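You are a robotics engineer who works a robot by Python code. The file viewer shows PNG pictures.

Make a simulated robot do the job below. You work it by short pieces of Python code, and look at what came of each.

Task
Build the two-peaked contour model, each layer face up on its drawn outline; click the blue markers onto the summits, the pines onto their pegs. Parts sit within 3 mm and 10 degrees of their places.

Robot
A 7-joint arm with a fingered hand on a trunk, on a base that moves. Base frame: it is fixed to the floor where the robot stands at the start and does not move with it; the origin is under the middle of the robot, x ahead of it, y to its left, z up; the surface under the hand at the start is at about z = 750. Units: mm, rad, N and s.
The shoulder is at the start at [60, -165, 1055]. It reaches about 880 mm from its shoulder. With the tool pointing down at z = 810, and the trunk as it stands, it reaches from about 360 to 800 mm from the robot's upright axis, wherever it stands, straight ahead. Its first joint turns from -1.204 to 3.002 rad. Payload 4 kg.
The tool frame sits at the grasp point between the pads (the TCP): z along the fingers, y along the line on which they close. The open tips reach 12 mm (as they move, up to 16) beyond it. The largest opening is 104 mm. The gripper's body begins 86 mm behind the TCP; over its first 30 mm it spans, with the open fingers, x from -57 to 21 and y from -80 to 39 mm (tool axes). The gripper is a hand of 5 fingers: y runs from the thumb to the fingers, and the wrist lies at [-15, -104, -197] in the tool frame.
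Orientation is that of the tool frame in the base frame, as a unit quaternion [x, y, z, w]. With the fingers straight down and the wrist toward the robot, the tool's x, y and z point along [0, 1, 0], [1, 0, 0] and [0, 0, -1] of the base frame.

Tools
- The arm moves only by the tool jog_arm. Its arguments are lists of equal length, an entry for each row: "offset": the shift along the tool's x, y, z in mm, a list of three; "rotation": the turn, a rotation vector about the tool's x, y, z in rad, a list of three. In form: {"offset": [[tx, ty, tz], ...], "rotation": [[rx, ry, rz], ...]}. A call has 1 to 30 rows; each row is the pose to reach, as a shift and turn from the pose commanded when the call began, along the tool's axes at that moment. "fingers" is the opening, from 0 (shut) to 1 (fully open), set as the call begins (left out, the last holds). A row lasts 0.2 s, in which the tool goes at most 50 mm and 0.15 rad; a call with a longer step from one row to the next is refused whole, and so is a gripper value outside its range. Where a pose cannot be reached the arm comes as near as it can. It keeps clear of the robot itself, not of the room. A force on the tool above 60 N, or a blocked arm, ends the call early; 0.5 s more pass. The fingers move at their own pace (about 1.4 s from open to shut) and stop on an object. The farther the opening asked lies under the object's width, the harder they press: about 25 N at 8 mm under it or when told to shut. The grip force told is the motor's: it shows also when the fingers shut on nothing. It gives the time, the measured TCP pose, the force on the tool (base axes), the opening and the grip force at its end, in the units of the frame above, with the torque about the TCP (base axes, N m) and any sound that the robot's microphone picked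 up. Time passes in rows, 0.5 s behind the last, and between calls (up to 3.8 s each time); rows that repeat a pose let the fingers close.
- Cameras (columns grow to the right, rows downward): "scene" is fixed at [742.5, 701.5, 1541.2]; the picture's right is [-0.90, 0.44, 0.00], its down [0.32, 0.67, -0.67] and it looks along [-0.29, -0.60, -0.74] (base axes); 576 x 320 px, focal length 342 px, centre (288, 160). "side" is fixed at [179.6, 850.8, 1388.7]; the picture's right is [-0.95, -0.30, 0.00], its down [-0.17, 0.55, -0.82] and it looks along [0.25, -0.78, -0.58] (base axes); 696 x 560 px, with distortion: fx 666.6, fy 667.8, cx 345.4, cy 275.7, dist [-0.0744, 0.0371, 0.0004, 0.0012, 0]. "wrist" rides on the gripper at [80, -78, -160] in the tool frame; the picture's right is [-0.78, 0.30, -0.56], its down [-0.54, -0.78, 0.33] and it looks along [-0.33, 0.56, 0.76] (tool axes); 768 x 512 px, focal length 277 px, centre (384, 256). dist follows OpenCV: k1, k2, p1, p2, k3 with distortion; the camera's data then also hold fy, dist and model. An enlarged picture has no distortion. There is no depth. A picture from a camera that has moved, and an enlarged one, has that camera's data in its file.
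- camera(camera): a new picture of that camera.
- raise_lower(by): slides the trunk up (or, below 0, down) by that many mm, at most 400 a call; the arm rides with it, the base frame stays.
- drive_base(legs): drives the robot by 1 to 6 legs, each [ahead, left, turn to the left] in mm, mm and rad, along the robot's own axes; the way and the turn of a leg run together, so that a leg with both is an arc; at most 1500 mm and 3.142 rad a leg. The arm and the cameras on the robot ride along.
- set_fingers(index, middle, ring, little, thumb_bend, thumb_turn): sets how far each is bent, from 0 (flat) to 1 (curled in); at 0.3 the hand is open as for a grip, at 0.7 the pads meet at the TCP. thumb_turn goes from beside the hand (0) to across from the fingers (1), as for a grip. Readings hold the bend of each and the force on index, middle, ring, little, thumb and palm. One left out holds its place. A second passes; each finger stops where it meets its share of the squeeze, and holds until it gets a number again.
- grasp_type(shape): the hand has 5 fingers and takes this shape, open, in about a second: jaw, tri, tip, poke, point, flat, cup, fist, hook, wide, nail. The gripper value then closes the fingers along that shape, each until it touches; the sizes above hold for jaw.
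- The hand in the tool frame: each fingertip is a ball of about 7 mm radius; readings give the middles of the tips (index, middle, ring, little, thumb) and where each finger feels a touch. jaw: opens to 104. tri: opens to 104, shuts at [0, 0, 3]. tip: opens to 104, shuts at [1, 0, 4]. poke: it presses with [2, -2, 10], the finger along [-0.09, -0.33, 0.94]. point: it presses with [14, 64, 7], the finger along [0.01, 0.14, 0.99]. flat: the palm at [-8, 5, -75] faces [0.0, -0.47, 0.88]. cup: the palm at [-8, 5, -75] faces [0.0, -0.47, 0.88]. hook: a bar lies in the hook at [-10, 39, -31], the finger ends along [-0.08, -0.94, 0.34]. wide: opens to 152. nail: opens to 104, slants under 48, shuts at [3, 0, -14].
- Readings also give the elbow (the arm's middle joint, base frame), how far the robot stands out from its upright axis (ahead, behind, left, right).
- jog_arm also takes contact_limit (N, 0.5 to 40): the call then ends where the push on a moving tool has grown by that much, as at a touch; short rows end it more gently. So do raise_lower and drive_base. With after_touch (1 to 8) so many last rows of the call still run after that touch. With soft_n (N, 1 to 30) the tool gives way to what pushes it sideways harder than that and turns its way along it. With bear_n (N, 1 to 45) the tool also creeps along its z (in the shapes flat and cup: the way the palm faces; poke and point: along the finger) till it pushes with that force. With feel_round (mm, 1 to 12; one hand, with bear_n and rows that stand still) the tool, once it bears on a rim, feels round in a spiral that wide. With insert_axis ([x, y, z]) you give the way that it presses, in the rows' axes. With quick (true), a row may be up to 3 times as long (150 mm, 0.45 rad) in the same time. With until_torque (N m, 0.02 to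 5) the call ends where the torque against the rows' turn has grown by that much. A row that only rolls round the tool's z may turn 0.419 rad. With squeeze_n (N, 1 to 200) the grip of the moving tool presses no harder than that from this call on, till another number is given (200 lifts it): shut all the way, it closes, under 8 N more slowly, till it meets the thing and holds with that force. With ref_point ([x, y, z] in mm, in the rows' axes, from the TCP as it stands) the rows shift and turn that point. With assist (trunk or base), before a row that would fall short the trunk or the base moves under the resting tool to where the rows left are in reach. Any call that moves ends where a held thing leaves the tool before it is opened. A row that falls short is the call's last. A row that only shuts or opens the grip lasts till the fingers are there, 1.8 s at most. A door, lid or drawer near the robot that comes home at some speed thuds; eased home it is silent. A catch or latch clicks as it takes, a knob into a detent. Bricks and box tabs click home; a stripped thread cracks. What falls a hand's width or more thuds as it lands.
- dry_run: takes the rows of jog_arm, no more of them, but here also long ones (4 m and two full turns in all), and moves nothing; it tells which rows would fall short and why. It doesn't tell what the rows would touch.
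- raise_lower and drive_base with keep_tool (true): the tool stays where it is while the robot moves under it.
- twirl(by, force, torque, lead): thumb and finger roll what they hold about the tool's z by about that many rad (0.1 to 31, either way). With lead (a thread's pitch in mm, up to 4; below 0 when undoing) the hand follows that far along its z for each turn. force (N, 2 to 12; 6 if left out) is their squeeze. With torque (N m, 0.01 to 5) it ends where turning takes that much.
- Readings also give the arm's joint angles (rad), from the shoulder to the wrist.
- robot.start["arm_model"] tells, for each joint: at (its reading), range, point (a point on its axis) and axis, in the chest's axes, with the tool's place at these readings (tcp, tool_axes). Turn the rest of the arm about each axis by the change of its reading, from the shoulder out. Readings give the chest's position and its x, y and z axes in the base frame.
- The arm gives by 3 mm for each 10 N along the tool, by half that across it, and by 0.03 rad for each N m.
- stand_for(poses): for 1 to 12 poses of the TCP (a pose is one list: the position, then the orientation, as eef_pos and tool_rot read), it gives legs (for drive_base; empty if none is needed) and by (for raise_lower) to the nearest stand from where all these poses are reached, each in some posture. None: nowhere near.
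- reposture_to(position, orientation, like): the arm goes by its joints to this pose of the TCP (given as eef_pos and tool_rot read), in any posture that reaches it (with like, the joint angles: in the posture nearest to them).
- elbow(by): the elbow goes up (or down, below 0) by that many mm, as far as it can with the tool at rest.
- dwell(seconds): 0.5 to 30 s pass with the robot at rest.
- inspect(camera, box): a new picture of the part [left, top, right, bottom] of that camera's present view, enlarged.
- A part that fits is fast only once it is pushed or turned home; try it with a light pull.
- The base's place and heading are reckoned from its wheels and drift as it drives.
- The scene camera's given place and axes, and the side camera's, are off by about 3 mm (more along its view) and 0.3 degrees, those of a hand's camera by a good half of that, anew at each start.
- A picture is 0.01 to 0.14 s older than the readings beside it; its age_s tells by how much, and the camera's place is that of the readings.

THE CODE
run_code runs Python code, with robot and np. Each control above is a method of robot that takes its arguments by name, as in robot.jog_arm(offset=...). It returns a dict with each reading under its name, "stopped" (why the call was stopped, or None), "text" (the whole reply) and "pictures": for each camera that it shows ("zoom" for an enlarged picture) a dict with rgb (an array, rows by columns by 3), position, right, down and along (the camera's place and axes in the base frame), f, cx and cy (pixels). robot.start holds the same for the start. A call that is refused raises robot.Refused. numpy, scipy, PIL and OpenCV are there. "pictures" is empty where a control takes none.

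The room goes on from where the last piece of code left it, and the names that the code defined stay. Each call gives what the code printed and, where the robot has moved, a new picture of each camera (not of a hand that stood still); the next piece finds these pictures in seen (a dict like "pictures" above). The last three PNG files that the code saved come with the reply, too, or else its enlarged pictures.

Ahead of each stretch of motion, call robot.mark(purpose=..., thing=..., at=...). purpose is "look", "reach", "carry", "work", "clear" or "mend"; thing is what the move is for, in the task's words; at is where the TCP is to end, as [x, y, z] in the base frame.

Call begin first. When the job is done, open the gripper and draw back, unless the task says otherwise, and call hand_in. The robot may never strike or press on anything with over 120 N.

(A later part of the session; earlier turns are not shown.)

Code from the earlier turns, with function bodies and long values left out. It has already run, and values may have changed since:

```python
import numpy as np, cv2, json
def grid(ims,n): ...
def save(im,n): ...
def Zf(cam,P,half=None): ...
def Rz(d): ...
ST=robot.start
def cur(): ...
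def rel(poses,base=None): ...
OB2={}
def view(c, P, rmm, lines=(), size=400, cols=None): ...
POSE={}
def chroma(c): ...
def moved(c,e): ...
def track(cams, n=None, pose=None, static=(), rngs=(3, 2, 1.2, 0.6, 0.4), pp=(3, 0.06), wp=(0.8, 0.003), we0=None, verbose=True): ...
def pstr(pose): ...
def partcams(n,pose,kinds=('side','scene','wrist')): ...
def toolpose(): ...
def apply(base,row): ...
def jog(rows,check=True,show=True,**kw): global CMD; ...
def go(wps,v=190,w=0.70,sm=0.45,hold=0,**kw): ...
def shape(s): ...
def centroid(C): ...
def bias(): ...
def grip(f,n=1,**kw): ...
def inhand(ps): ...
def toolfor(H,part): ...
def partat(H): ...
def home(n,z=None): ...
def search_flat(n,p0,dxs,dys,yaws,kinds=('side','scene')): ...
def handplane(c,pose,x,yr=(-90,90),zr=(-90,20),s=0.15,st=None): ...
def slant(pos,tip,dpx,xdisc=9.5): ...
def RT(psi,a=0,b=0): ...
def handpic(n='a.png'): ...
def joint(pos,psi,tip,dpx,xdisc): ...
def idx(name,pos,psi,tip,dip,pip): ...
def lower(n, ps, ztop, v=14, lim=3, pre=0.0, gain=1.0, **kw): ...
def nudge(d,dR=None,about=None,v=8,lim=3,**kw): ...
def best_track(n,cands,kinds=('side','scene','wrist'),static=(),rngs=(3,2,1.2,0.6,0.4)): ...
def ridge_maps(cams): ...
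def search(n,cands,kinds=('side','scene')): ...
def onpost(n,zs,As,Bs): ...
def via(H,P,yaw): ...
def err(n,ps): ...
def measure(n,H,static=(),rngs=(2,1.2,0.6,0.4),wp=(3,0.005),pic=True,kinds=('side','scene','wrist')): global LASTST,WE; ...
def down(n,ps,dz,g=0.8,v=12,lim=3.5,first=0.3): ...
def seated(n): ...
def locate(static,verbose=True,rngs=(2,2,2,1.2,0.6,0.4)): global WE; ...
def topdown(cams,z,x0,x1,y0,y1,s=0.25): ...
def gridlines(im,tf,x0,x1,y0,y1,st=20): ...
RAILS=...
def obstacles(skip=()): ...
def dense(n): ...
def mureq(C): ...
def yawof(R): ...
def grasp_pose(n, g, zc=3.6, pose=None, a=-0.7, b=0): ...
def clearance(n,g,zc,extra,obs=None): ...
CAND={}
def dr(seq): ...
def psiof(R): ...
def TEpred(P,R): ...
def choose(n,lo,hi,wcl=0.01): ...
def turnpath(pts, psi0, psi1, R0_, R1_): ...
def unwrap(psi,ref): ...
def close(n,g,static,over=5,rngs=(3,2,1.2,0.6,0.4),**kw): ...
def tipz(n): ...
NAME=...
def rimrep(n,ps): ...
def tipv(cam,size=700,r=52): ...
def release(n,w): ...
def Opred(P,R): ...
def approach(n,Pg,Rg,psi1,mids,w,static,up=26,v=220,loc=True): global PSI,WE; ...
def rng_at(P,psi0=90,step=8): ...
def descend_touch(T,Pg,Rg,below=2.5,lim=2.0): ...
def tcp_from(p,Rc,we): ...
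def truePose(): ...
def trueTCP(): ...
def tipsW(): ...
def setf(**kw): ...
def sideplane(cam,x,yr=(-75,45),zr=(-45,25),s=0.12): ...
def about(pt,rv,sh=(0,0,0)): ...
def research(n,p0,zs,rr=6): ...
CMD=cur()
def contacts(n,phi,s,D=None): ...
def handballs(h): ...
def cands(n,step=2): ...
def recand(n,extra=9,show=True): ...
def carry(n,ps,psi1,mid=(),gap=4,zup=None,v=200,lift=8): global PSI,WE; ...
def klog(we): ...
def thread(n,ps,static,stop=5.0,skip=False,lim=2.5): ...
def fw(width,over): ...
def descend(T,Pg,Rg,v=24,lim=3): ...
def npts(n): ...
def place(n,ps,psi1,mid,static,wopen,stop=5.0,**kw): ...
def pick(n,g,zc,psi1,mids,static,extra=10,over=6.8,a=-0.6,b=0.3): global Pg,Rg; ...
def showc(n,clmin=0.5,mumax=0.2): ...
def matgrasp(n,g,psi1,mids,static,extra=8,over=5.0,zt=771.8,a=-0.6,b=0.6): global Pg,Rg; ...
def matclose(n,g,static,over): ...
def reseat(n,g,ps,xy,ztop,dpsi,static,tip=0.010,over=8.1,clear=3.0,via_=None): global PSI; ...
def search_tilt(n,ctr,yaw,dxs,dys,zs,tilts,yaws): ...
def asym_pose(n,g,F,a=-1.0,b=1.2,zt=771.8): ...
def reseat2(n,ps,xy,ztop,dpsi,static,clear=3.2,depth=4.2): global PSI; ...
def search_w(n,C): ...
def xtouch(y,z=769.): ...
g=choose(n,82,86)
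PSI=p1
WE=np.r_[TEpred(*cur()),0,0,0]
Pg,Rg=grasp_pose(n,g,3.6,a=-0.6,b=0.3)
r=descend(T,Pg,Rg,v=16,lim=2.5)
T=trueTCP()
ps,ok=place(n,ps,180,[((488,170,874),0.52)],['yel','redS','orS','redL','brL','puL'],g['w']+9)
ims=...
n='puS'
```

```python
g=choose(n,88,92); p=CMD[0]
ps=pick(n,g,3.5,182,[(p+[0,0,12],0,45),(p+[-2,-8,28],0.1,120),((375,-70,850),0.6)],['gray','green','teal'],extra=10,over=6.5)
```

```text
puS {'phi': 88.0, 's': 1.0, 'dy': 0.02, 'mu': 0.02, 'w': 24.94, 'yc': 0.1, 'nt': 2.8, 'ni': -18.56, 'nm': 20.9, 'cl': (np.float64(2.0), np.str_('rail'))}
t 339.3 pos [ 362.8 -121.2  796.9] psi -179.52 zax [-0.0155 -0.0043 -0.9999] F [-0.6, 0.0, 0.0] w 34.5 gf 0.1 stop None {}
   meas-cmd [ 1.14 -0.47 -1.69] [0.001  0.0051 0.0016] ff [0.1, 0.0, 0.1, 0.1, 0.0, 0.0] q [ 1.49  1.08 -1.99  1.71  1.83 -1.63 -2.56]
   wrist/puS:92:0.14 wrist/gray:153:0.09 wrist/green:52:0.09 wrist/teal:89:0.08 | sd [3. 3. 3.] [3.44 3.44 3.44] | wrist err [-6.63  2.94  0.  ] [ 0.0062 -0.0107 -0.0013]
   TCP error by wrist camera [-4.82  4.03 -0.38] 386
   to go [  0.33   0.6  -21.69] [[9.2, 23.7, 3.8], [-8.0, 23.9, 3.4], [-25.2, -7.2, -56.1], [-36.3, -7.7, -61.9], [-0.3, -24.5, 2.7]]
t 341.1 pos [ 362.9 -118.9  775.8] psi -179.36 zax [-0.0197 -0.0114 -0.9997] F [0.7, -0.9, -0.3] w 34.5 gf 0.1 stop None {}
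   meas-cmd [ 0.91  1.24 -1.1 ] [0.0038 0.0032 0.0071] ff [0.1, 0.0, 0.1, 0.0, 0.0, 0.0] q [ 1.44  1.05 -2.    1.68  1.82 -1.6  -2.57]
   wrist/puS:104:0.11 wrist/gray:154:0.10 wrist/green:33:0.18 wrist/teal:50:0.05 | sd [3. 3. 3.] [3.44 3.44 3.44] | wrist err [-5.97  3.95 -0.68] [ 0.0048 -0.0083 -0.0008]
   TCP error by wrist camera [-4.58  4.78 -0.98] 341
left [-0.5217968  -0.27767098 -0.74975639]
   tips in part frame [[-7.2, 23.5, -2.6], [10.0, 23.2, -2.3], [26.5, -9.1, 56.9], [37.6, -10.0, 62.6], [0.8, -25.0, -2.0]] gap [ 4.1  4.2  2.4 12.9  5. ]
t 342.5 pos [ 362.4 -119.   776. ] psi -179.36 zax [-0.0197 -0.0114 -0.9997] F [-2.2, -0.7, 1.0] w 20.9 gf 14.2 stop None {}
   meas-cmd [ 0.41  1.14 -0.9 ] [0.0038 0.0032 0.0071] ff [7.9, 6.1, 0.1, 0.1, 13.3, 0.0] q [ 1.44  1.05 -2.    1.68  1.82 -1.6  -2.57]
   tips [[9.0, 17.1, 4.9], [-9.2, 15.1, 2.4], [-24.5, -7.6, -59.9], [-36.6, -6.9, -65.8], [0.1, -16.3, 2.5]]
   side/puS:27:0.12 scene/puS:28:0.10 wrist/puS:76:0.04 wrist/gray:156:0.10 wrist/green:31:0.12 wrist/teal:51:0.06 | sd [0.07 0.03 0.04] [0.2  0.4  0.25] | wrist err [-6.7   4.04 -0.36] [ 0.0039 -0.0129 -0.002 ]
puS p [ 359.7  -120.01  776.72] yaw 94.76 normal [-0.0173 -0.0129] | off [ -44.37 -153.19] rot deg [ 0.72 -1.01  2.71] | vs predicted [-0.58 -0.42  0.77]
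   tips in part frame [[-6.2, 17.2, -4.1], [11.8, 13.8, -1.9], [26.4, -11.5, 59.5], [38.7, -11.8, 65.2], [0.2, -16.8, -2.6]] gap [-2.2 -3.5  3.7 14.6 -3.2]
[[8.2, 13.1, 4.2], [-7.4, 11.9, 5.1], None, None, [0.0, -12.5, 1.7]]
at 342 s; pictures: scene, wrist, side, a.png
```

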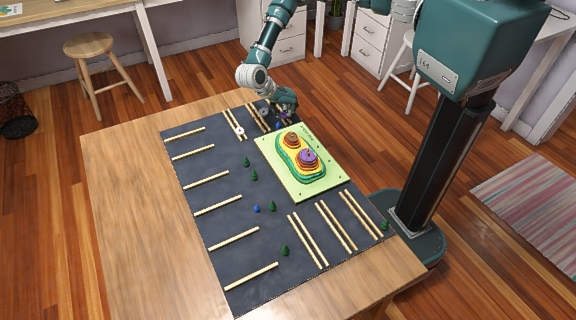

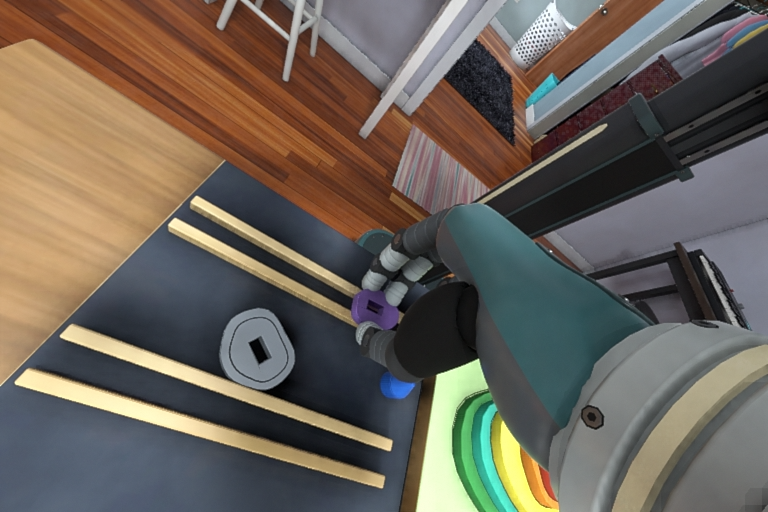

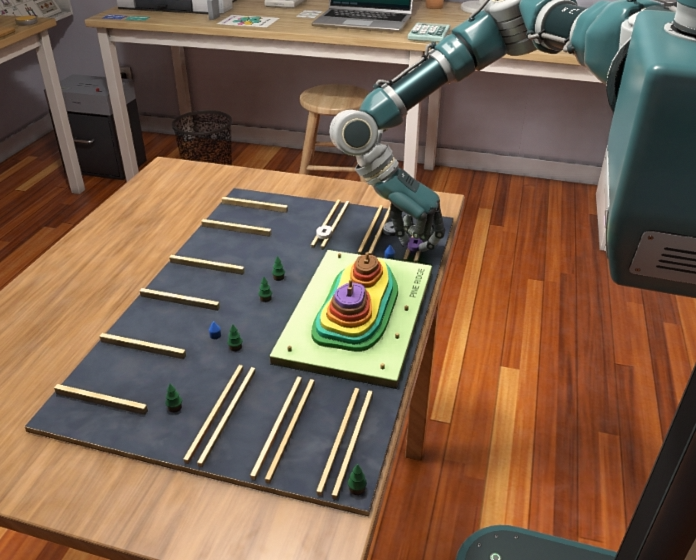

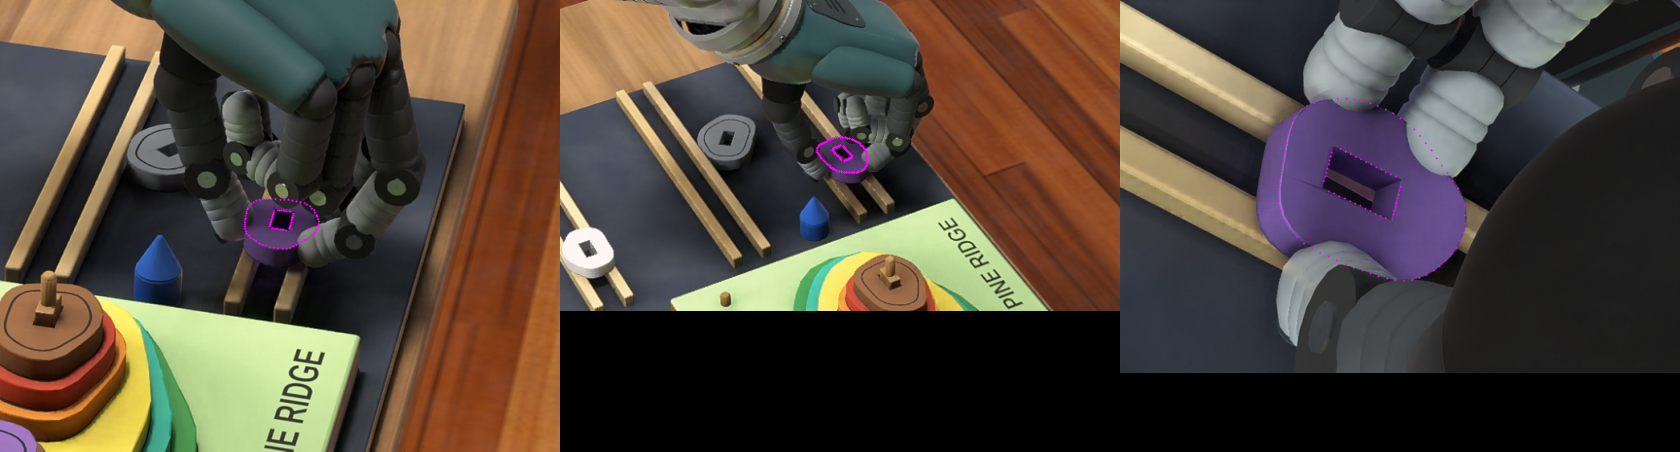

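```python
P=np.array([398,-80,766.]); cams=[Zf('side',P+[0,0,6]),Zf('scene',P+[0,0,6])]
save(np.hstack([view(c,P+[0,0,6],24,size=600) for c in cams]),'c.png')
CAMS_mk2=cams
H=carry(n,ps,180,mid=[((378,-65,848),0.5)])
ps=measure(n,H,static=['yel','brS','redS','orS','puL'],rngs=(3,3,2,1.2,0.6,0.4)); rimrep(n,ps); print(npts(n),ST.get('touch'),ST['fingertips'])
```

```text
t 345.0 pos [407.8  32.5 851.4] psi 178.12 zax [-0.0215 -0.018  -0.9996] F [0.4, 0.0, -0.3] w 19.7 gf 10.0 stop None {}
   meas-cmd [1.37 0.3  0.41] [-0.0007 -0.0022  0.0058] ff [5.9, 4.3, 0.0, 0.0, 9.9, 0.0] q [ 1.54  0.74 -1.9   1.68  2.04 -1.64 -2.22]
   side/puS:12:0.10 scene/puS:29:0.07 wrist/puS:250:0.05 wrist/yel:122:0.06 wrist/brS:224:0.04 wrist/redS:196:0.15 wrist/orS:88:0.14 wrist/puL:138:0.14 | sd [0.03 0.03 0.04] [0.15 0.34 0.22] | wrist err [-5.77  6.29  1.35] [-0.0037 -0.0079  0.001 ]
puS p [404.71  31.93 851.24] yaw 91.55 normal [-0.0328 -0.0051] | off [ 0.76 -1.32] rot deg [ 0.3  -1.88 -0.5 ] | vs predicted [-0.37  1.35 -0.93]
   tips in part frame [[-6.6, 16.8, -1.5], [11.4, 14.2, -0.4], [27.2, -9.2, 65.2], [40.2, -11.5, 69.8], [-0.1, -18.0, -1.5]] gap [-2.4 -3.4  3.1 15.9 -2. ]
291 [[6.5, 11.9, 4.4], [-6.8, 11.7, 3.1], None, None, [-0.7, -12.0, 2.6]] [[8.9, 16.6, 4.1], [-9.2, 15.1, 2.4], [-24.4, -4.3, -64.7], [-37.4, -5.6, -69.7], [0.4, -17.7, 2.2]]
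at 345 s; pictures: scene, wrist, side, c.png, a.png
```

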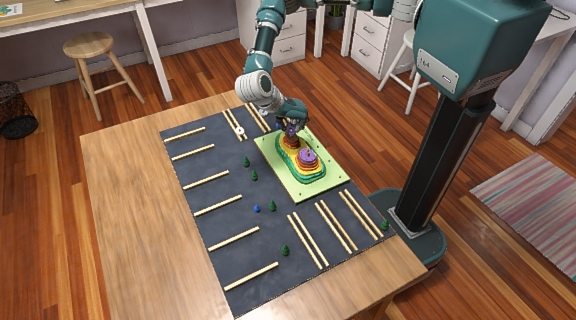

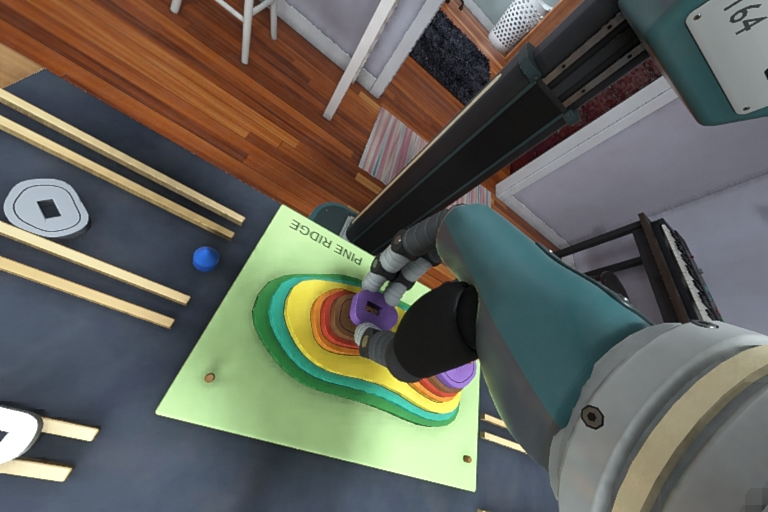

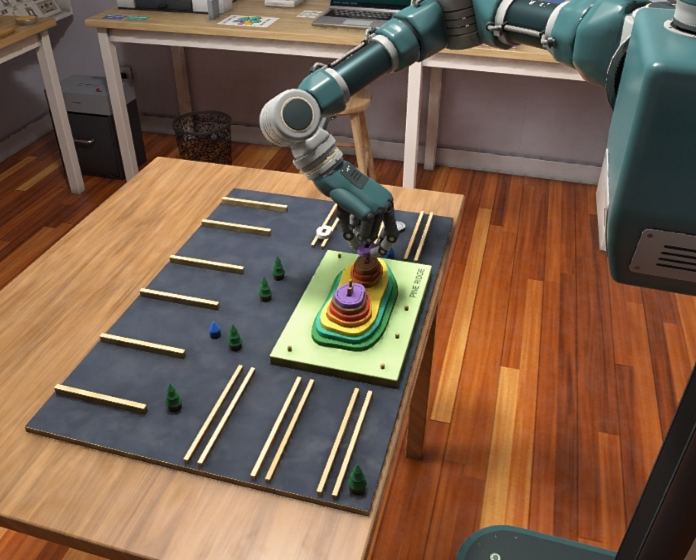

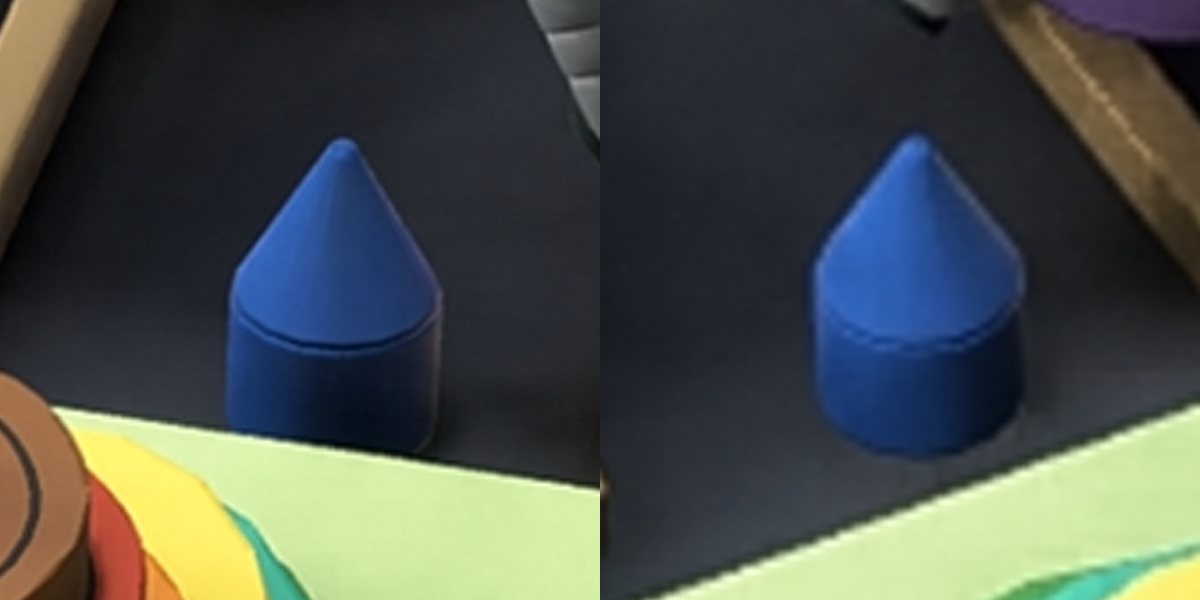

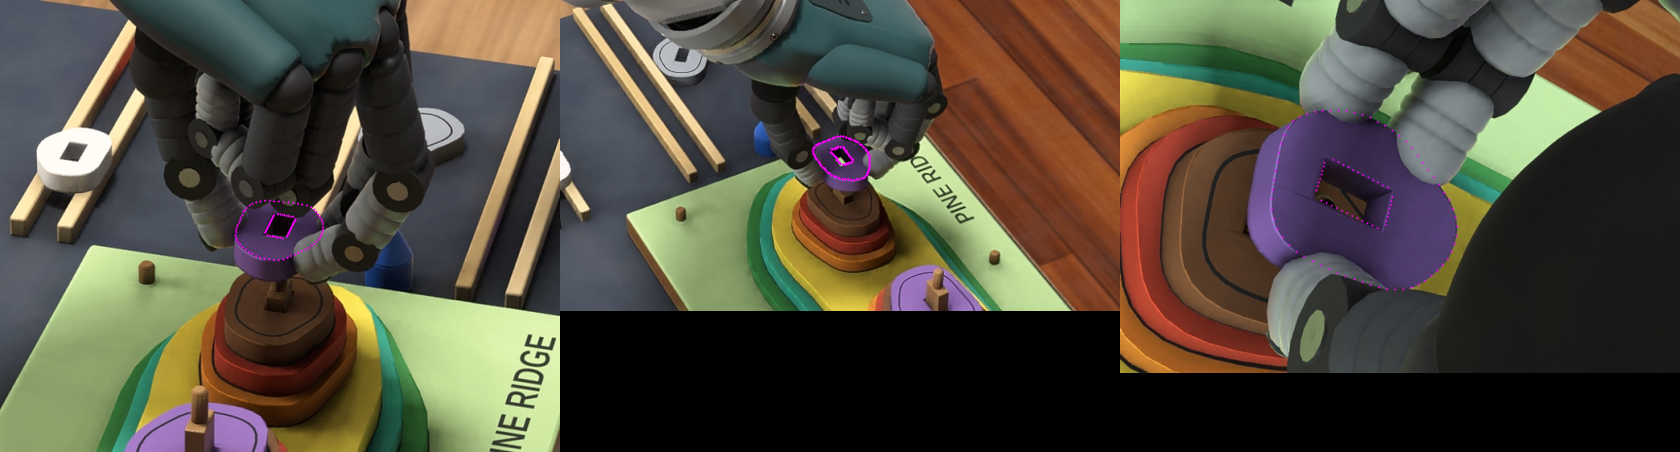

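```python
ST_=['yel','brS','redS','orS','puL']
ps,ok=thread(n,ps,ST_,stop=2.2); e,a=err(n,ps); print(ok,e,a,ps[0][2]-home(n)[0][2],ST['force'])
if ps[0][2]-home(n)[0][2]<3.6 and np.abs(a).max()<5 and np.abs(e).max()<1.5:
    ps=release(n,g['w']+9)
    save(np.hstack([view(Zf('side',ps[0]),ps[0],40,size=500),view(Zf('scene',ps[0]),ps[0],40,size=500),view(moved(Zf('wrist',ps[0],90),WE),ps[0],40,size=500)]),'c.png')
```

```text
t 347.2 pos [405.3  32.3 839. ] psi 178.59 zax [-0.0568 -0.0191 -0.9982] F [-0.4, -1.0, 1.6] w 18.1 gf 7.1 stop None {}
   meas-cmd [-0.61 -1.27  0.32] [0.004  0.0005 0.0052] ff [6.1, 2.6, 0.0, 0.1, 8.8, 0.0] q [ 1.51  0.72 -1.9   1.64  2.04 -1.65 -2.25]
    [[7.8, 11.9, 4.4], [-8.2, 10.9, 3.8], None, None, [1.0, -12.6, 2.8]]
   side/puS:21:0.11 scene/puS:31:0.14 wrist/puS:268:0.07 wrist/yel:122:0.07 wrist/brS:55:0.08 wrist/redS:174:0.09 wrist/orS:108:0.16 wrist/puL:133:0.10 | sd [0.04 0.02 0.03] [0.11 0.26 0.23] | wrist err [-4.45  5.51  0.53] [-0.0022 -0.0045  0.004 ]
puS p [404.59  32.75 838.18] yaw 92.82 normal [0.0152 0.0194] | off [ 0.26 -0.69] rot deg [-1.1   0.88  0.77] | vs predicted [ 0.39 -0.53 -0.8 ]
t 348.5 pos [404.9  32.9 833.9] psi 177.56 zax [-0.0482 -0.0075 -0.9988] F [-0.1, 1.1, 0.4] w 20.0 gf 9.9 stop None {}
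   meas-cmd [-0.71 -1.07 -0.71] [-0.0007  0.0039 -0.0026] ff [5.7, 3.8, 0.1, 0.0, 8.7, 0.0] q [ 1.5   0.73 -1.9   1.64  2.04 -1.63 -2.25]
    [[7.1, 11.1, 3.7], [-9.7, 10.9, 5.5], None, None, [-0.3, -13.8, 2.8]]
   side/puS:16:0.04 scene/puS:13:0.04 wrist/puS:237:0.05 wrist/yel:126:0.08 wrist/brS:96:0.07 wrist/redS:97:0.29 wrist/orS:106:0.05 wrist/puL:109:0.11 | sd [0.04 0.03 0.05] [0.12 0.25 0.23] | wrist err [-4.41  6.51  3.66] [-0.0116 -0.008   0.0039]
puS p [404.29  33.66 834.41] yaw 90.74 normal [0.0083 0.0196] | off [0.02 0.22] rot deg [-1.13  0.47 -1.31] | vs predicted [0.01 0.49 0.33]
   tips in part frame [[-7.2, 17.1, -1.9], [11.2, 14.1, -2.2], [25.3, -6.8, 66.1], [37.9, -9.6, 71.2], [0.6, -18.1, -2.0]] gap [-1.9 -3.5  0.3 13.1 -1.9]
True [0.02266922 0.222989  ] [-1.12824007  0.46554442 -1.30760287] 2.5288243286813668 [-0.1, 1.1, 0.4]
t 350.1 pos [405.   32.9 833.7] psi 177.72 zax [-0.0454 -0.0104 -0.9989] F [-0.5, -1.2, 0.1] w 32.9 gf 0.1 stop None {}
   meas-cmd [-0.61 -1.07 -0.91] [-0.0035  0.0012  0.0003] ff [0.0, 0.0, 0.0, 0.0, 0.1, 0.0] q [ 1.5   0.73 -1.9   1.64  2.03 -1.63 -2.25]
   tips [[9.1, 23.0, 3.9], [-8.7, 23.7, 4.0], [-24.3, -5.7, -57.0], [-37.0, -7.2, -64.0], [-0.4, -25.2, 2.8]]
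   side/puS:23:0.03 scene/puS:27:0.09 | sd [0.16 0.16 0.15] [0.32 0.56 1.04] | wrist err [0. 0. 0.] [0. 0. 0.]
seated? puS dz 0.27 off [ 0.4 -0.3] rot [-0.27 -0.47 -1.78]
at 350 s; pictures: scene, wrist, side, a.png, c.png
```

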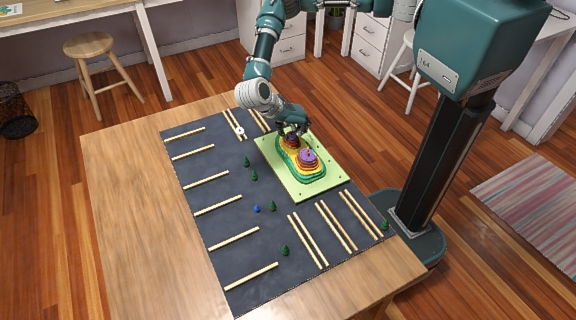

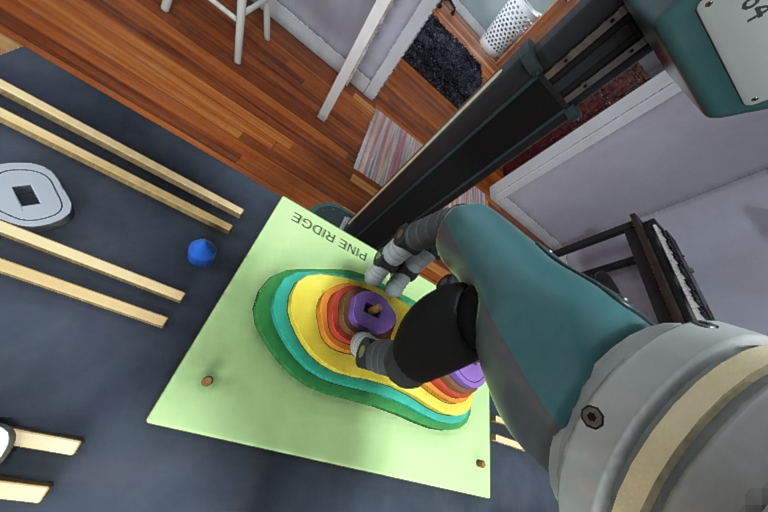

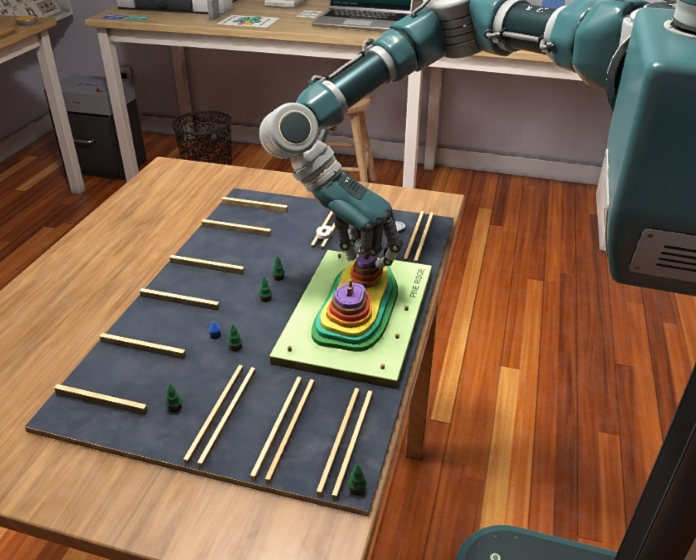

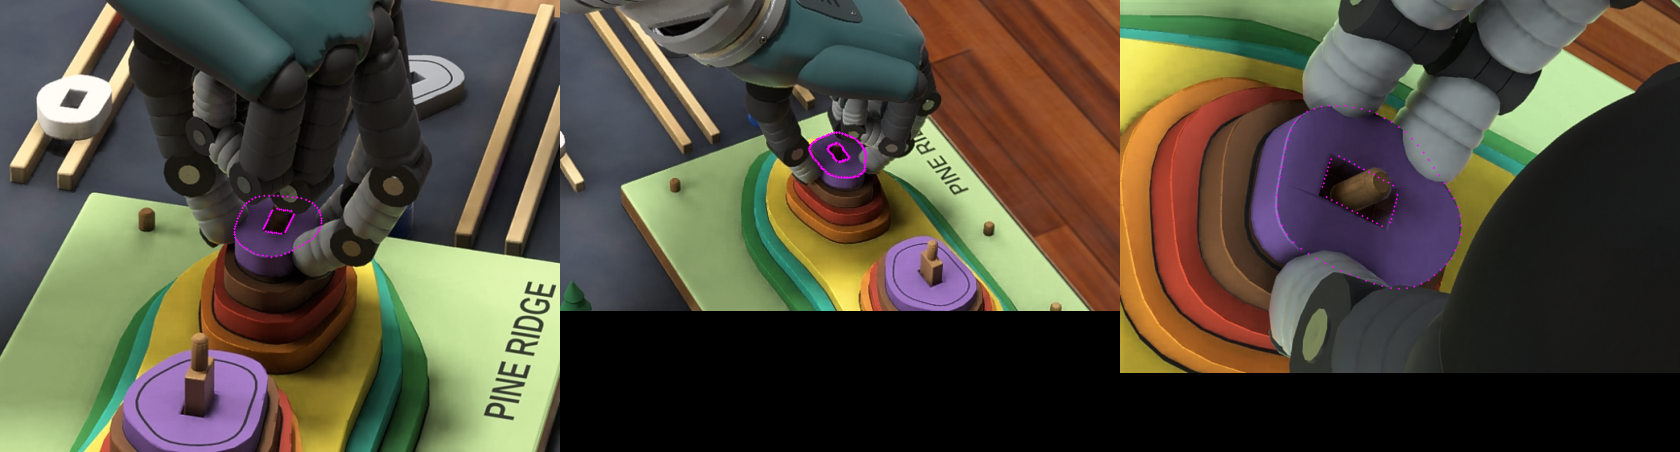

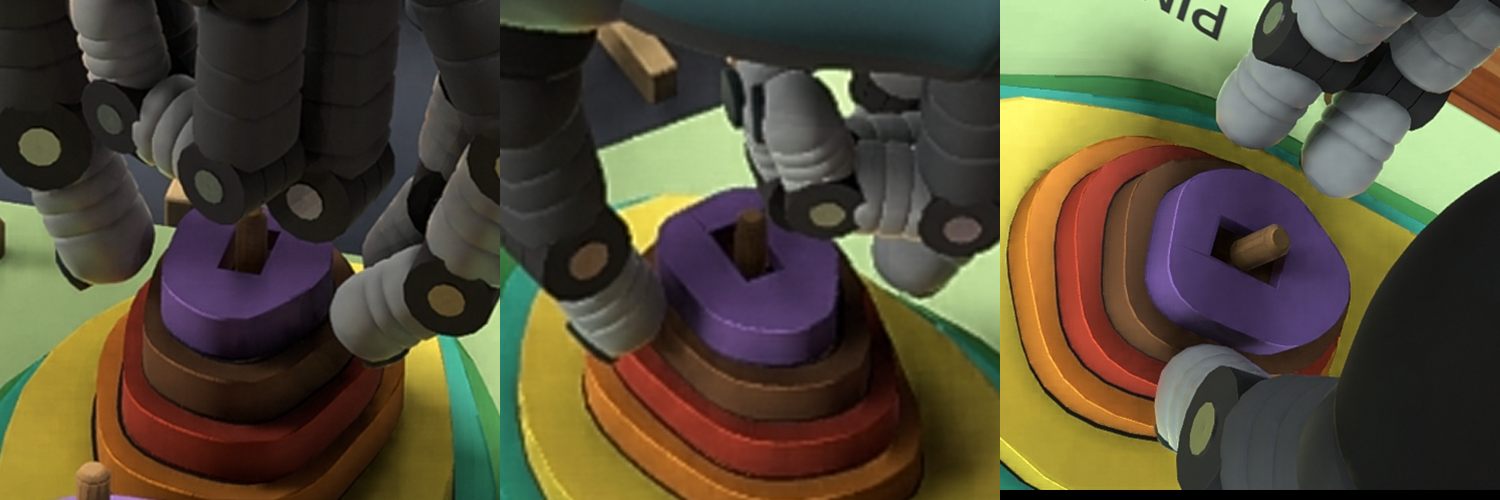

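```python
n='gray'
D=dense(n); print(D.min(0),D.max(0)); M=cv2.moments(D.astype(np.float32)); cen=np.array([M['m10'],M['m01']])/M['m00']; print('centroid',cen, POSE[n][1][:2,:2]@cen)
recand(n,extra=7,show=False)
for g in CAND[n]:
    if g['cl'][0]>-0.5 and g['phi']<120: print({k:(round(float(v),2) if k!='cl' else v[0]) for k,v in g.items()})
P0=POSE[n]; POSE[n]=(np.array([442.,-171,775.9]),Rz(54.1)); recand(n,show=False); showc(n,clmin=0.5,mumax=0.2); POSE[n]=P0
```

```text
[-22.19918804 -17.98867032] [20.5        15.40984151]
centroid [-0.91405426 -0.2876124 ] [-0.30241912 -0.90926276]
{'phi': 44.0, 's': 4.0, 'dy': 0.93, 'mu': 0.17, 'w': 35.96, 'yc': 0.3, 'nt': 11.65, 'ni': -25.88, 'nm': 26.99, 'cl': np.float64(1.2)}
{'phi': 46.0, 's': 3.0, 'dy': -0.31, 'mu': 0.16, 'w': 35.93, 'yc': 0.14, 'nt': 8.69, 'ni': -32.17, 'nm': 24.78, 'cl': np.float64(3.1)}
{'phi': 50.0, 's': 4.0, 'dy': 0.25, 'mu': 0.11, 'w': 35.32, 'yc': 0.23, 'nt': 8.77, 'ni': -23.77, 'nm': 26.51, 'cl': np.float64(1.2)}
{'phi': 52.0, 's': 4.0, 'dy': 0.04, 'mu': 0.16, 'w': 35.16, 'yc': 0.15, 'nt': 8.97, 'ni': -28.86, 'nm': 25.08, 'cl': np.float64(0.2)}
   phi 98 pick 152 place 190 s -5.0 w 32.8 mu 0.14 dy 0.8 normals -11 2 -11 0.7 rail
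   phi 110 pick 164 place 202 s -7.0 w 33.2 mu 0.16 dy 0.9 normals -26 19 -12 3.4 rail
   phi 120 pick 174 place 212 s -7.0 w 34.4 mu 0.16 dy 0.3 normals -33 28 -12 5.4 rail
   phi 128 pick 182 place 220 s -6.0 w 35.4 mu 0.13 dy 0.2 normals -31 23 -10 6.7 rail
   phi 136 pick 190 place 228 s -5.0 w 36.3 mu 0.15 dy -0.2 normals -28 31 -8 6.3 rail
   phi 144 pick 198 place 236 s -4.0 w 37.2 mu 0.19 dy -0.6 normals -25 29 -12 4.7 rail
   phi 158 pick 212 place 250 s -1.0 w 40.0 mu 0.18 dy 0.2 normals -19 24 -11 1.9 rail
   phi 164 pick 218 place 256 s 0.0 w 40.8 mu 0.12 dy 0.5 normals -17 29 -3 0.5 rail
   phi 280 pick -26 place 12 s -1.0 w 31.6 mu 0.07 dy -0.8 normals -25 22 -6 0.5 rail
   phi 328 pick 22 place 60 s -3.0 w 38.8 mu 0.19 dy 0.5 normals -25 16 -14 2.2 rail
   phi 336 pick 30 place 68 s -2.0 w 39.9 mu 0.07 dy 0.9 normals -20 25 -4 0.5 rail
at 350 s; pictures: none, as the robot has not moved
```

```python
G=cands(n); best={}
for g in G:
    k=g['phi']//4
    if k not in best or g['mu']+0.05*abs(g['dy'])<best[k]['mu']+0.05*abs(best[k]['dy']): best[k]=g
for g in best.values(): print(g['phi'],g['s'],'w %.1f mu %.2f dy %.1f n %.0f %.0f %.0f'%(g['w'],g['mu'],g['dy'],g['ni'],g['nm'],g['nt']))
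im=np.full((600,600,3),255,np.uint8); Q=(D@POSE[n][1][:2,:2].T)+POSE[n][0][:2]
f=lambda Q:np.c_[(Q[:,0]-380)*6,(-125-Q[:,1])*6].astype(np.int32)
cv2.polylines(im,[f(Q)],True,(0,0,0),1)
for a,b in RAILS[6:10]:
    for o in(-3,3): cv2.polylines(im,[f(np.array([a,b])+[o,0])],False,(200,120,0),1)
save(im,'a.png')
```

```text
2 0.0 w 41.0 mu 0.02 dy 0.1 n -19 21 -0
6 1.0 w 41.1 mu 0.02 dy 0.7 n -17 24 2
8 0.0 w 41.2 mu 0.00 dy -0.2 n -21 20 -0
14 1.0 w 40.9 mu 0.05 dy 0.4 n -18 21 5
16 0.0 w 40.9 mu 0.05 dy -0.4 n -25 21 2
22 1.0 w 40.2 mu 0.12 dy 0.1 n -19 17 8
24 0.0 w 40.1 mu 0.12 dy -0.8 n -28 20 6
46 3.0 w 35.9 mu 0.16 dy -0.3 n -32 25 9
50 4.0 w 35.3 mu 0.11 dy 0.2 n -24 27 9
52 4.0 w 35.2 mu 0.16 dy 0.0 n -29 25 9
56 5.0 w 34.5 mu 0.15 dy 0.5 n -25 31 11
60 5.0 w 34.2 mu 0.13 dy 0.0 n -27 30 10
66 6.0 w 33.3 mu 0.19 dy 0.5 n -20 29 14
68 5.0 w 33.4 mu 0.15 dy -0.5 n -26 25 11
74 5.0 w 33.0 mu 0.14 dy -0.7 n -17 22 11
76 5.0 w 32.8 mu 0.14 dy -0.6 n -13 19 11
82 6.0 w 32.1 mu 0.13 dy 0.3 n -10 24 11
84 3.0 w 32.8 mu 0.07 dy -0.9 n -8 12 7
90 0.0 w 33.0 mu 0.01 dy -0.3 n -6 3 4
94 -1.0 w 33.1 mu 0.01 dy 0.6 n -0 6 -3
96 -3.0 w 33.0 mu 0.06 dy 0.8 n -7 4 -4
100 -6.0 w 32.6 mu 0.19 dy 0.8 n -16 7 -14
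106 -7.0 w 32.9 mu 0.17 dy 0.9 n -21 18 -13
110 -7.0 w 33.2 mu 0.16 dy 0.9 n -26 19 -12
120 -7.0 w 34.4 mu 0.16 dy 0.3 n -33 28 -12
128 -6.0 w 35.4 mu 0.13 dy 0.2 n -31 23 -10
134 -5.0 w 36.1 mu 0.17 dy 0.2 n -28 31 -10
136 -5.0 w 36.3 mu 0.15 dy -0.2 n -28 31 -8
140 -5.0 w 36.6 mu 0.15 dy -0.9 n -31 25 -11
144 -4.0 w 37.2 mu 0.19 dy -0.6 n -25 29 -12
158 -1.0 w 40.0 mu 0.18 dy 0.2 n -19 24 -11
162 0.0 w 40.7 mu 0.12 dy 0.7 n -16 26 -6
166 -1.0 w 41.0 mu 0.10 dy -0.4 n -17 20 -5
170 0.0 w 41.3 mu 0.03 dy 0.2 n -15 17 -0
174 0.0 w 41.3 mu 0.00 dy 0.0 n -22 22 0
178 0.0 w 41.3 mu 0.03 dy -0.2 n -21 17 -3
182 1.0 w 41.1 mu 0.01 dy 0.4 n -20 19 -1
186 0.0 w 40.9 mu 0.05 dy -0.7 n -23 17 -0
190 2.0 w 40.7 mu 0.02 dy 0.6 n -19 21 1
192 1.0 w 40.6 mu 0.06 dy -0.5 n -33 17 -1
196 2.0 w 40.3 mu 0.09 dy -0.1 n -28 21 4
202 3.0 w 39.7 mu 0.12 dy -0.0 n -26 27 9
206 3.0 w 39.4 mu 0.12 dy -0.6 n -25 23 9
210 4.0 w 38.8 mu 0.15 dy -0.2 n -25 29 11
258 1.0 w 32.3 mu 0.19 dy 0.2 n -14 16 13
262 0.0 w 32.2 mu 0.09 dy -0.3 n -21 20 7
264 1.0 w 31.9 mu 0.09 dy 0.4 n -18 23 8
268 -1.0 w 31.8 mu 0.02 dy -0.9 n -23 22 1
272 0.0 w 31.7 mu 0.07 dy -0.2 n -21 21 4
276 0.0 w 31.7 mu 0.02 dy -0.3 n -24 16 -4
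280 -1.0 w 31.6 mu 0.07 dy -0.8 n -25 22 -6
284 0.0 w 32.1 mu 0.13 dy -0.2 n -23 21 -10
330 -3.0 w 39.0 mu 0.20 dy 0.4 n -25 21 -14
338 -3.0 w 39.9 mu 0.08 dy -0.3 n -31 26 -6
342 -2.0 w 40.3 mu 0.09 dy 0.2 n -20 28 -4
344 -2.0 w 40.4 mu 0.07 dy 0.0 n -23 27 -3
350 -1.0 w 40.6 mu 0.02 dy 0.3 n -23 26 1
354 0.0 w 40.7 mu 0.00 dy 0.7 n -19 28 3
356 -1.0 w 40.8 mu 0.03 dy -0.3 n -23 25 1
at 350 s; pictures: a.png
```

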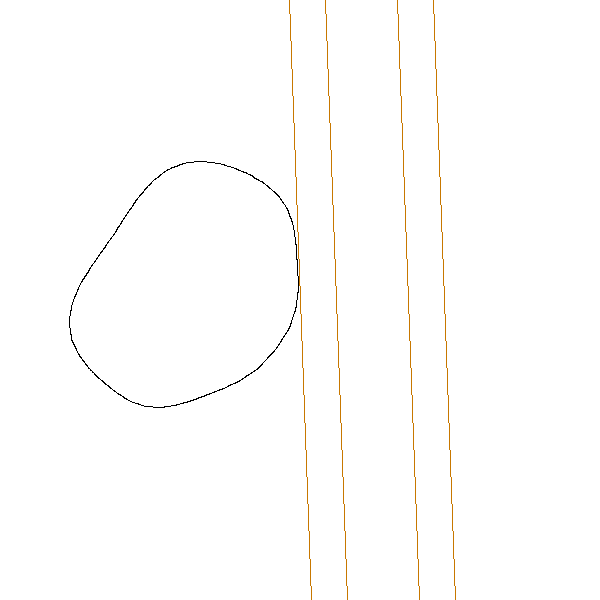

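```python
POSE[n]=P0; recand(n,extra=7,show=False); g=choose(n,50,50); p=CMD[0]
ps=matgrasp(n,g,104,[(p+[0,0,12],0,45),(p+[0,-8,26],0.05,120),((412,-95,845),0.6)],['green','teal'],extra=7,over=4.4)
print(ST['finger forces'])
```

```text
gray {'phi': 50.0, 's': 4.0, 'dy': 0.25, 'mu': 0.11, 'w': 35.32, 'yc': 0.23, 'nt': 8.77, 'ni': -23.77, 'nm': 26.51, 'cl': (np.float64(1.2), np.str_('rail'))}
t 353.3 pos [ 417.2 -174.6  793.1] psi 104.13 zax [-0.0136  0.0124 -0.9998] F [-0.5, 0.5, -0.6] w 40.2 gf 0.1 stop None {}
   meas-cmd [-0.39 -1.09 -1.54] [ 0.0048  0.0009 -0.0001] ff [0.1, 0.0, 0.0, 0.0, 0.0, 0.0] q [ 1.42  1.26 -1.93  1.4   2.3  -1.26 -1.97]
   wrist/gray:155:0.09 wrist/green:243:0.11 wrist/teal:216:0.15 | sd [3. 3. 3.] [3.44 3.44 3.44] | wrist err [-1.93  4.81 -1.52] [ 0.0022 -0.0062 -0.0002]
   TCP error by wrist camera [-0.91  5.16 -0.96] 614
   to go [ -0.14   1.89 -23.35] [[8.9, 28.0, 4.5], [-9.0, 28.3, 4.1], [-25.3, -7.7, -54.6], [-35.3, -7.4, -61.5], [0.2, -28.0, 2.3]]
t 355.5 pos [ 418.6 -171.7  770.8] psi 104.02 zax [-0.0166  0.004  -0.9999] F [-0.4, 0.2, 2.1] w 40.6 gf 0.1 stop None {}
   meas-cmd [ 1.15 -0.08 -0.49] [ 0.0022 -0.0008 -0.003 ] ff [0.1, 0.0, 0.0, 0.0, 2.3, 0.1] q [ 1.37  1.23 -1.92  1.37  2.31 -1.22 -1.99]
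[None, None, None, None, [1.8, -32.1, 9.4]] [-0.09, -0.21, 1.79]
   wrist/gray:151:0.10 wrist/green:227:0.14 wrist/teal:220:0.15 | sd [3. 3. 3.] [3.44 3.44 3.44] | wrist err [-2.01  4.91  0.59] [ 0.0008 -0.0038 -0.0004]
   TCP error by wrist camera [-1.37  5.03  0.88] 598
left [-0.40240554 -1.0419281  -0.68471738]
   tips in part frame [[15.3, 24.8, 0.4], [29.2, 13.5, 0.6], [18.7, -25.2, 58.9], [26.6, -31.5, 65.7], [-14.7, -24.3, 2.0]] gap [ 3.9  4.9  6.5 16.3  3.1]
t 358.1 pos [ 418.5 -172.2  770.6] psi 104.25 zax [-0.0166  0.004  -0.9999] F [-0.5, 1.1, 1.7] w 31.6 gf 5.3 stop None {}
   meas-cmd [ 0.82  0.31 -0.93] [ 0.0022 -0.0008  0.0009] ff [4.1, 2.9, 0.1, 0.0, 7.7, 0.0] q [ 1.37  1.23 -1.92  1.36  2.31 -1.22 -2.  ]
[[9.0, 22.7, 3.5], [-8.7, 21.7, 3.2]] [0.2, -22.0, 3.0] [[7.8, 18.4, 4.4], [-6.3, 17.3, 3.6], None, None, [2.0, -19.0, 5.3]] [-0.27, 0.71, 2.64]
   side/gray:16:0.09 scene/gray:73:0.11 wrist/gray:147:0.10 wrist/green:211:0.07 wrist/teal:236:0.10 | sd [0.04 0.05 0.05] [0.22 0.24 0.24] | wrist err [-2.15  6.43 -2.52] [ 0.0043 -0.0142  0.004 ]
gray p [ 411.9  -170.44  768.84] yaw 51.54 normal [ 0.017  -0.0097] | off [  11.  -300.3] rot deg [  0.19   1.13 -40.51] | vs predicted [-2.95  4.59  0.94]
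   tips in part frame [[11.5, 20.5, -1.7], [25.0, 9.1, -1.2], [22.4, -20.6, 67.6], [30.3, -28.8, 72.1], [-8.5, -20.4, -0.9]] gap [-1.3 -0.7  5.3 16.7 -3.1]
[4.1, 2.9, 0.1, 0.0, 7.7, 0.0]
at 358 s; pictures: scene, wrist, side, a.png
```

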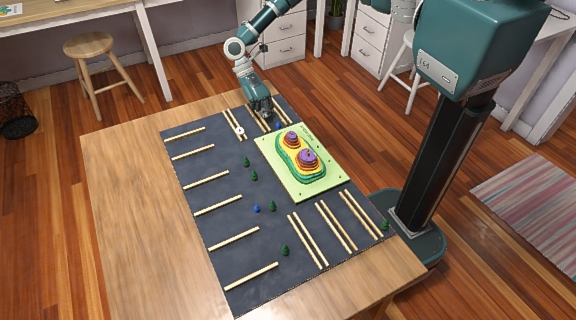

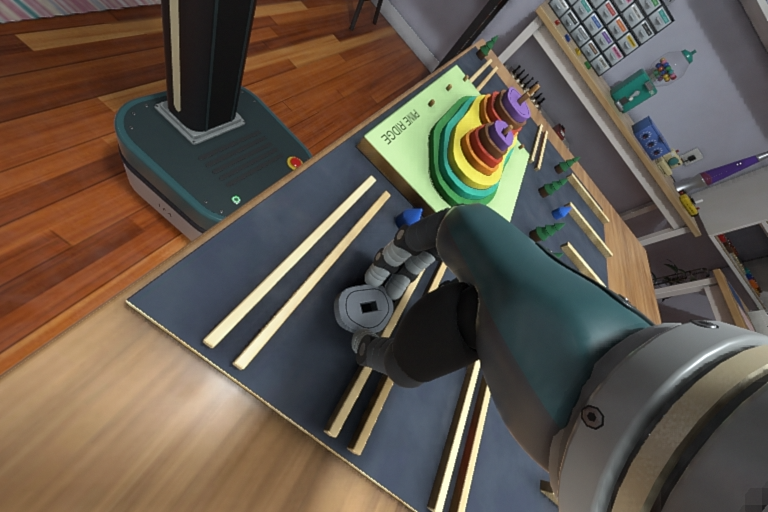

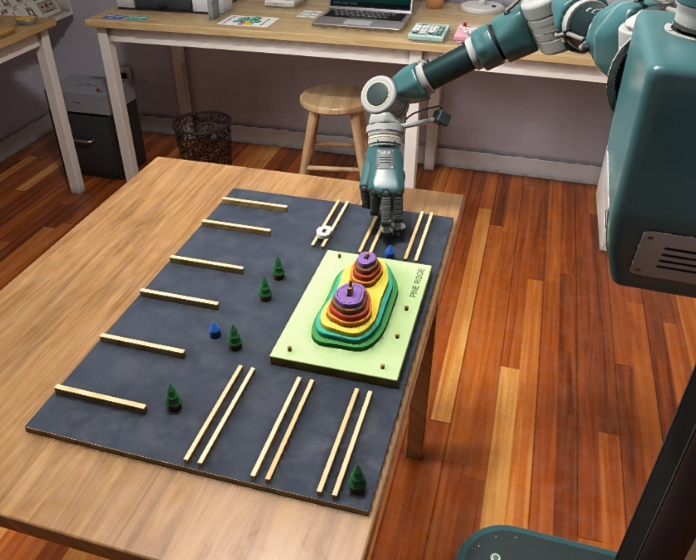

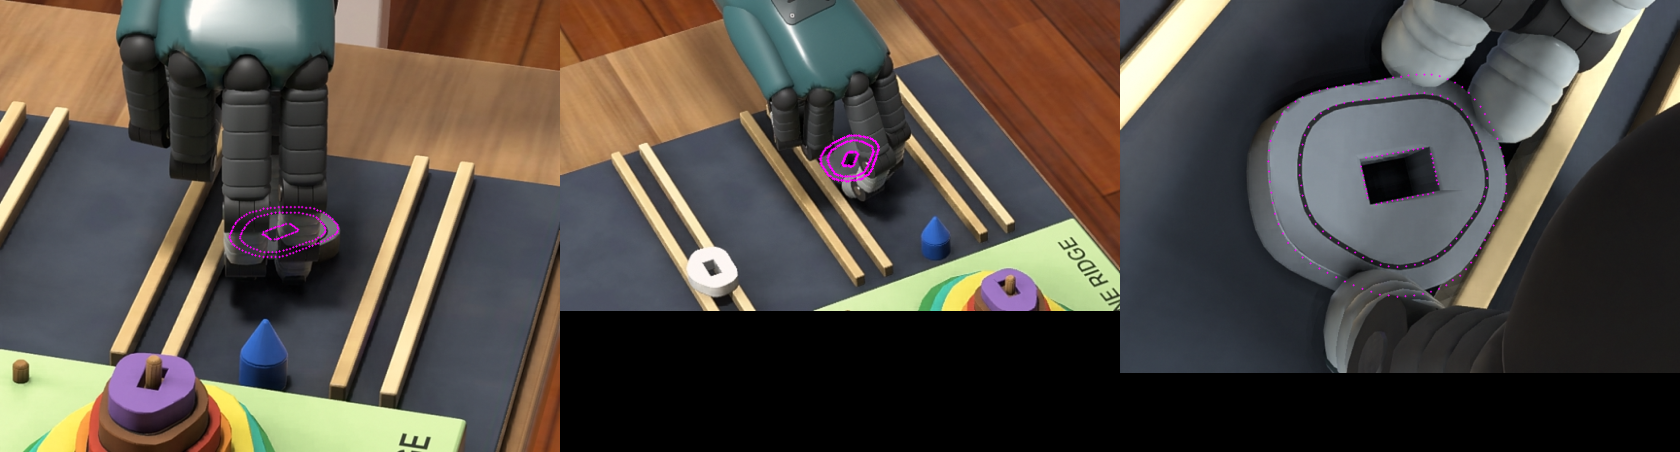

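```python
H=inhand(ps); p,R=CMD; c0=ps[0].copy(); tx=442.3-c0[0]
def at_(fx,z,a): Q=Rz(a); return c0+[tx*fx,0,z]+Q@(p-c0),Q@R
seq=[at_(0,5,0),at_(0,11.3,0.5),at_(0.18,12,8),at_(0.6,12,16),at_(0.96,11.3,24),at_(1,8.6,25),at_(1,7.9,25)]
off,rot=rel(seq,CMD)
robot.mark(purpose='carry',thing=NAME[n],at=seq[-1][0].tolist())
r=jog(np.c_[off,rot]); PSI+=25; print(r['fingertips'],r.get('touch'))
p0=search_flat(n,(np.array([442.3,c0[1],775.9]),Rz(76.5)),np.arange(-6,6.1,1.5),np.arange(-6,6.1,1.5),np.arange(-12,13,4))
WE=np.r_[TEpred(*cur()),0,0,0]
ps=measure(n,inhand(p0),static=['green','teal'],rngs=(3,2,1.2,0.6,0.4)); rimrep(n,ps)
```

```text
t 360.0 pos [ 449.3 -170.8  778.3] psi 129.41 zax [-0.0113 -0.004  -0.9999] F [0.0, 0.6, 2.4] w 31.0 gf 5.5 stop None {}
   meas-cmd [ 0.89 -0.92 -1.13] [ 0.0017 -0.0052  0.0037] ff [2.9, 0.2, 0.0, 0.0, 2.6, 0.1] q [ 1.39  1.03 -1.92  1.17  2.22 -1.48 -2.3 ]
[[9.0, 22.7, 3.5], [-9.1, 20.4, 2.7], [-24.8, -6.7, -63.3], [-37.1, -7.4, -67.3], [-0.4, -21.3, 2.6]] [[8.0, 18.2, 4.3], None, None, None, [3.0, -15.6, 3.5]]
search 0.21444958 -1.5 -4.5 -8
   side/gray:27:0.09 scene/gray:70:0.15 wrist/gray:161:0.11 wrist/green:248:0.07 wrist/teal:225:0.14 | sd [0.03 0.05 0.04] [0.14 0.19 0.22] | wrist err [-2.82  6.03  0.16] [ 0.0006 -0.0077  0.0025]
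gray p [ 439.8  -173.21  776.45] yaw 61.35 normal [ 0.0217 -0.0023] | off [  38.87 -303.14] rot deg [ -0.2    1.25 -30.7 ] | vs predicted [-1.    1.72  0.55]
   tips in part frame [[8.5, 20.4, -0.2], [24.4, 11.6, 0.8], [28.4, -18.3, 67.4], [39.6, -23.5, 71.6], [0.7, -23.9, 1.4]] gap [-1.8 -0.3  7.8 19.7 -1.1]
at 360 s; pictures: scene, wrist, side, a.png
```

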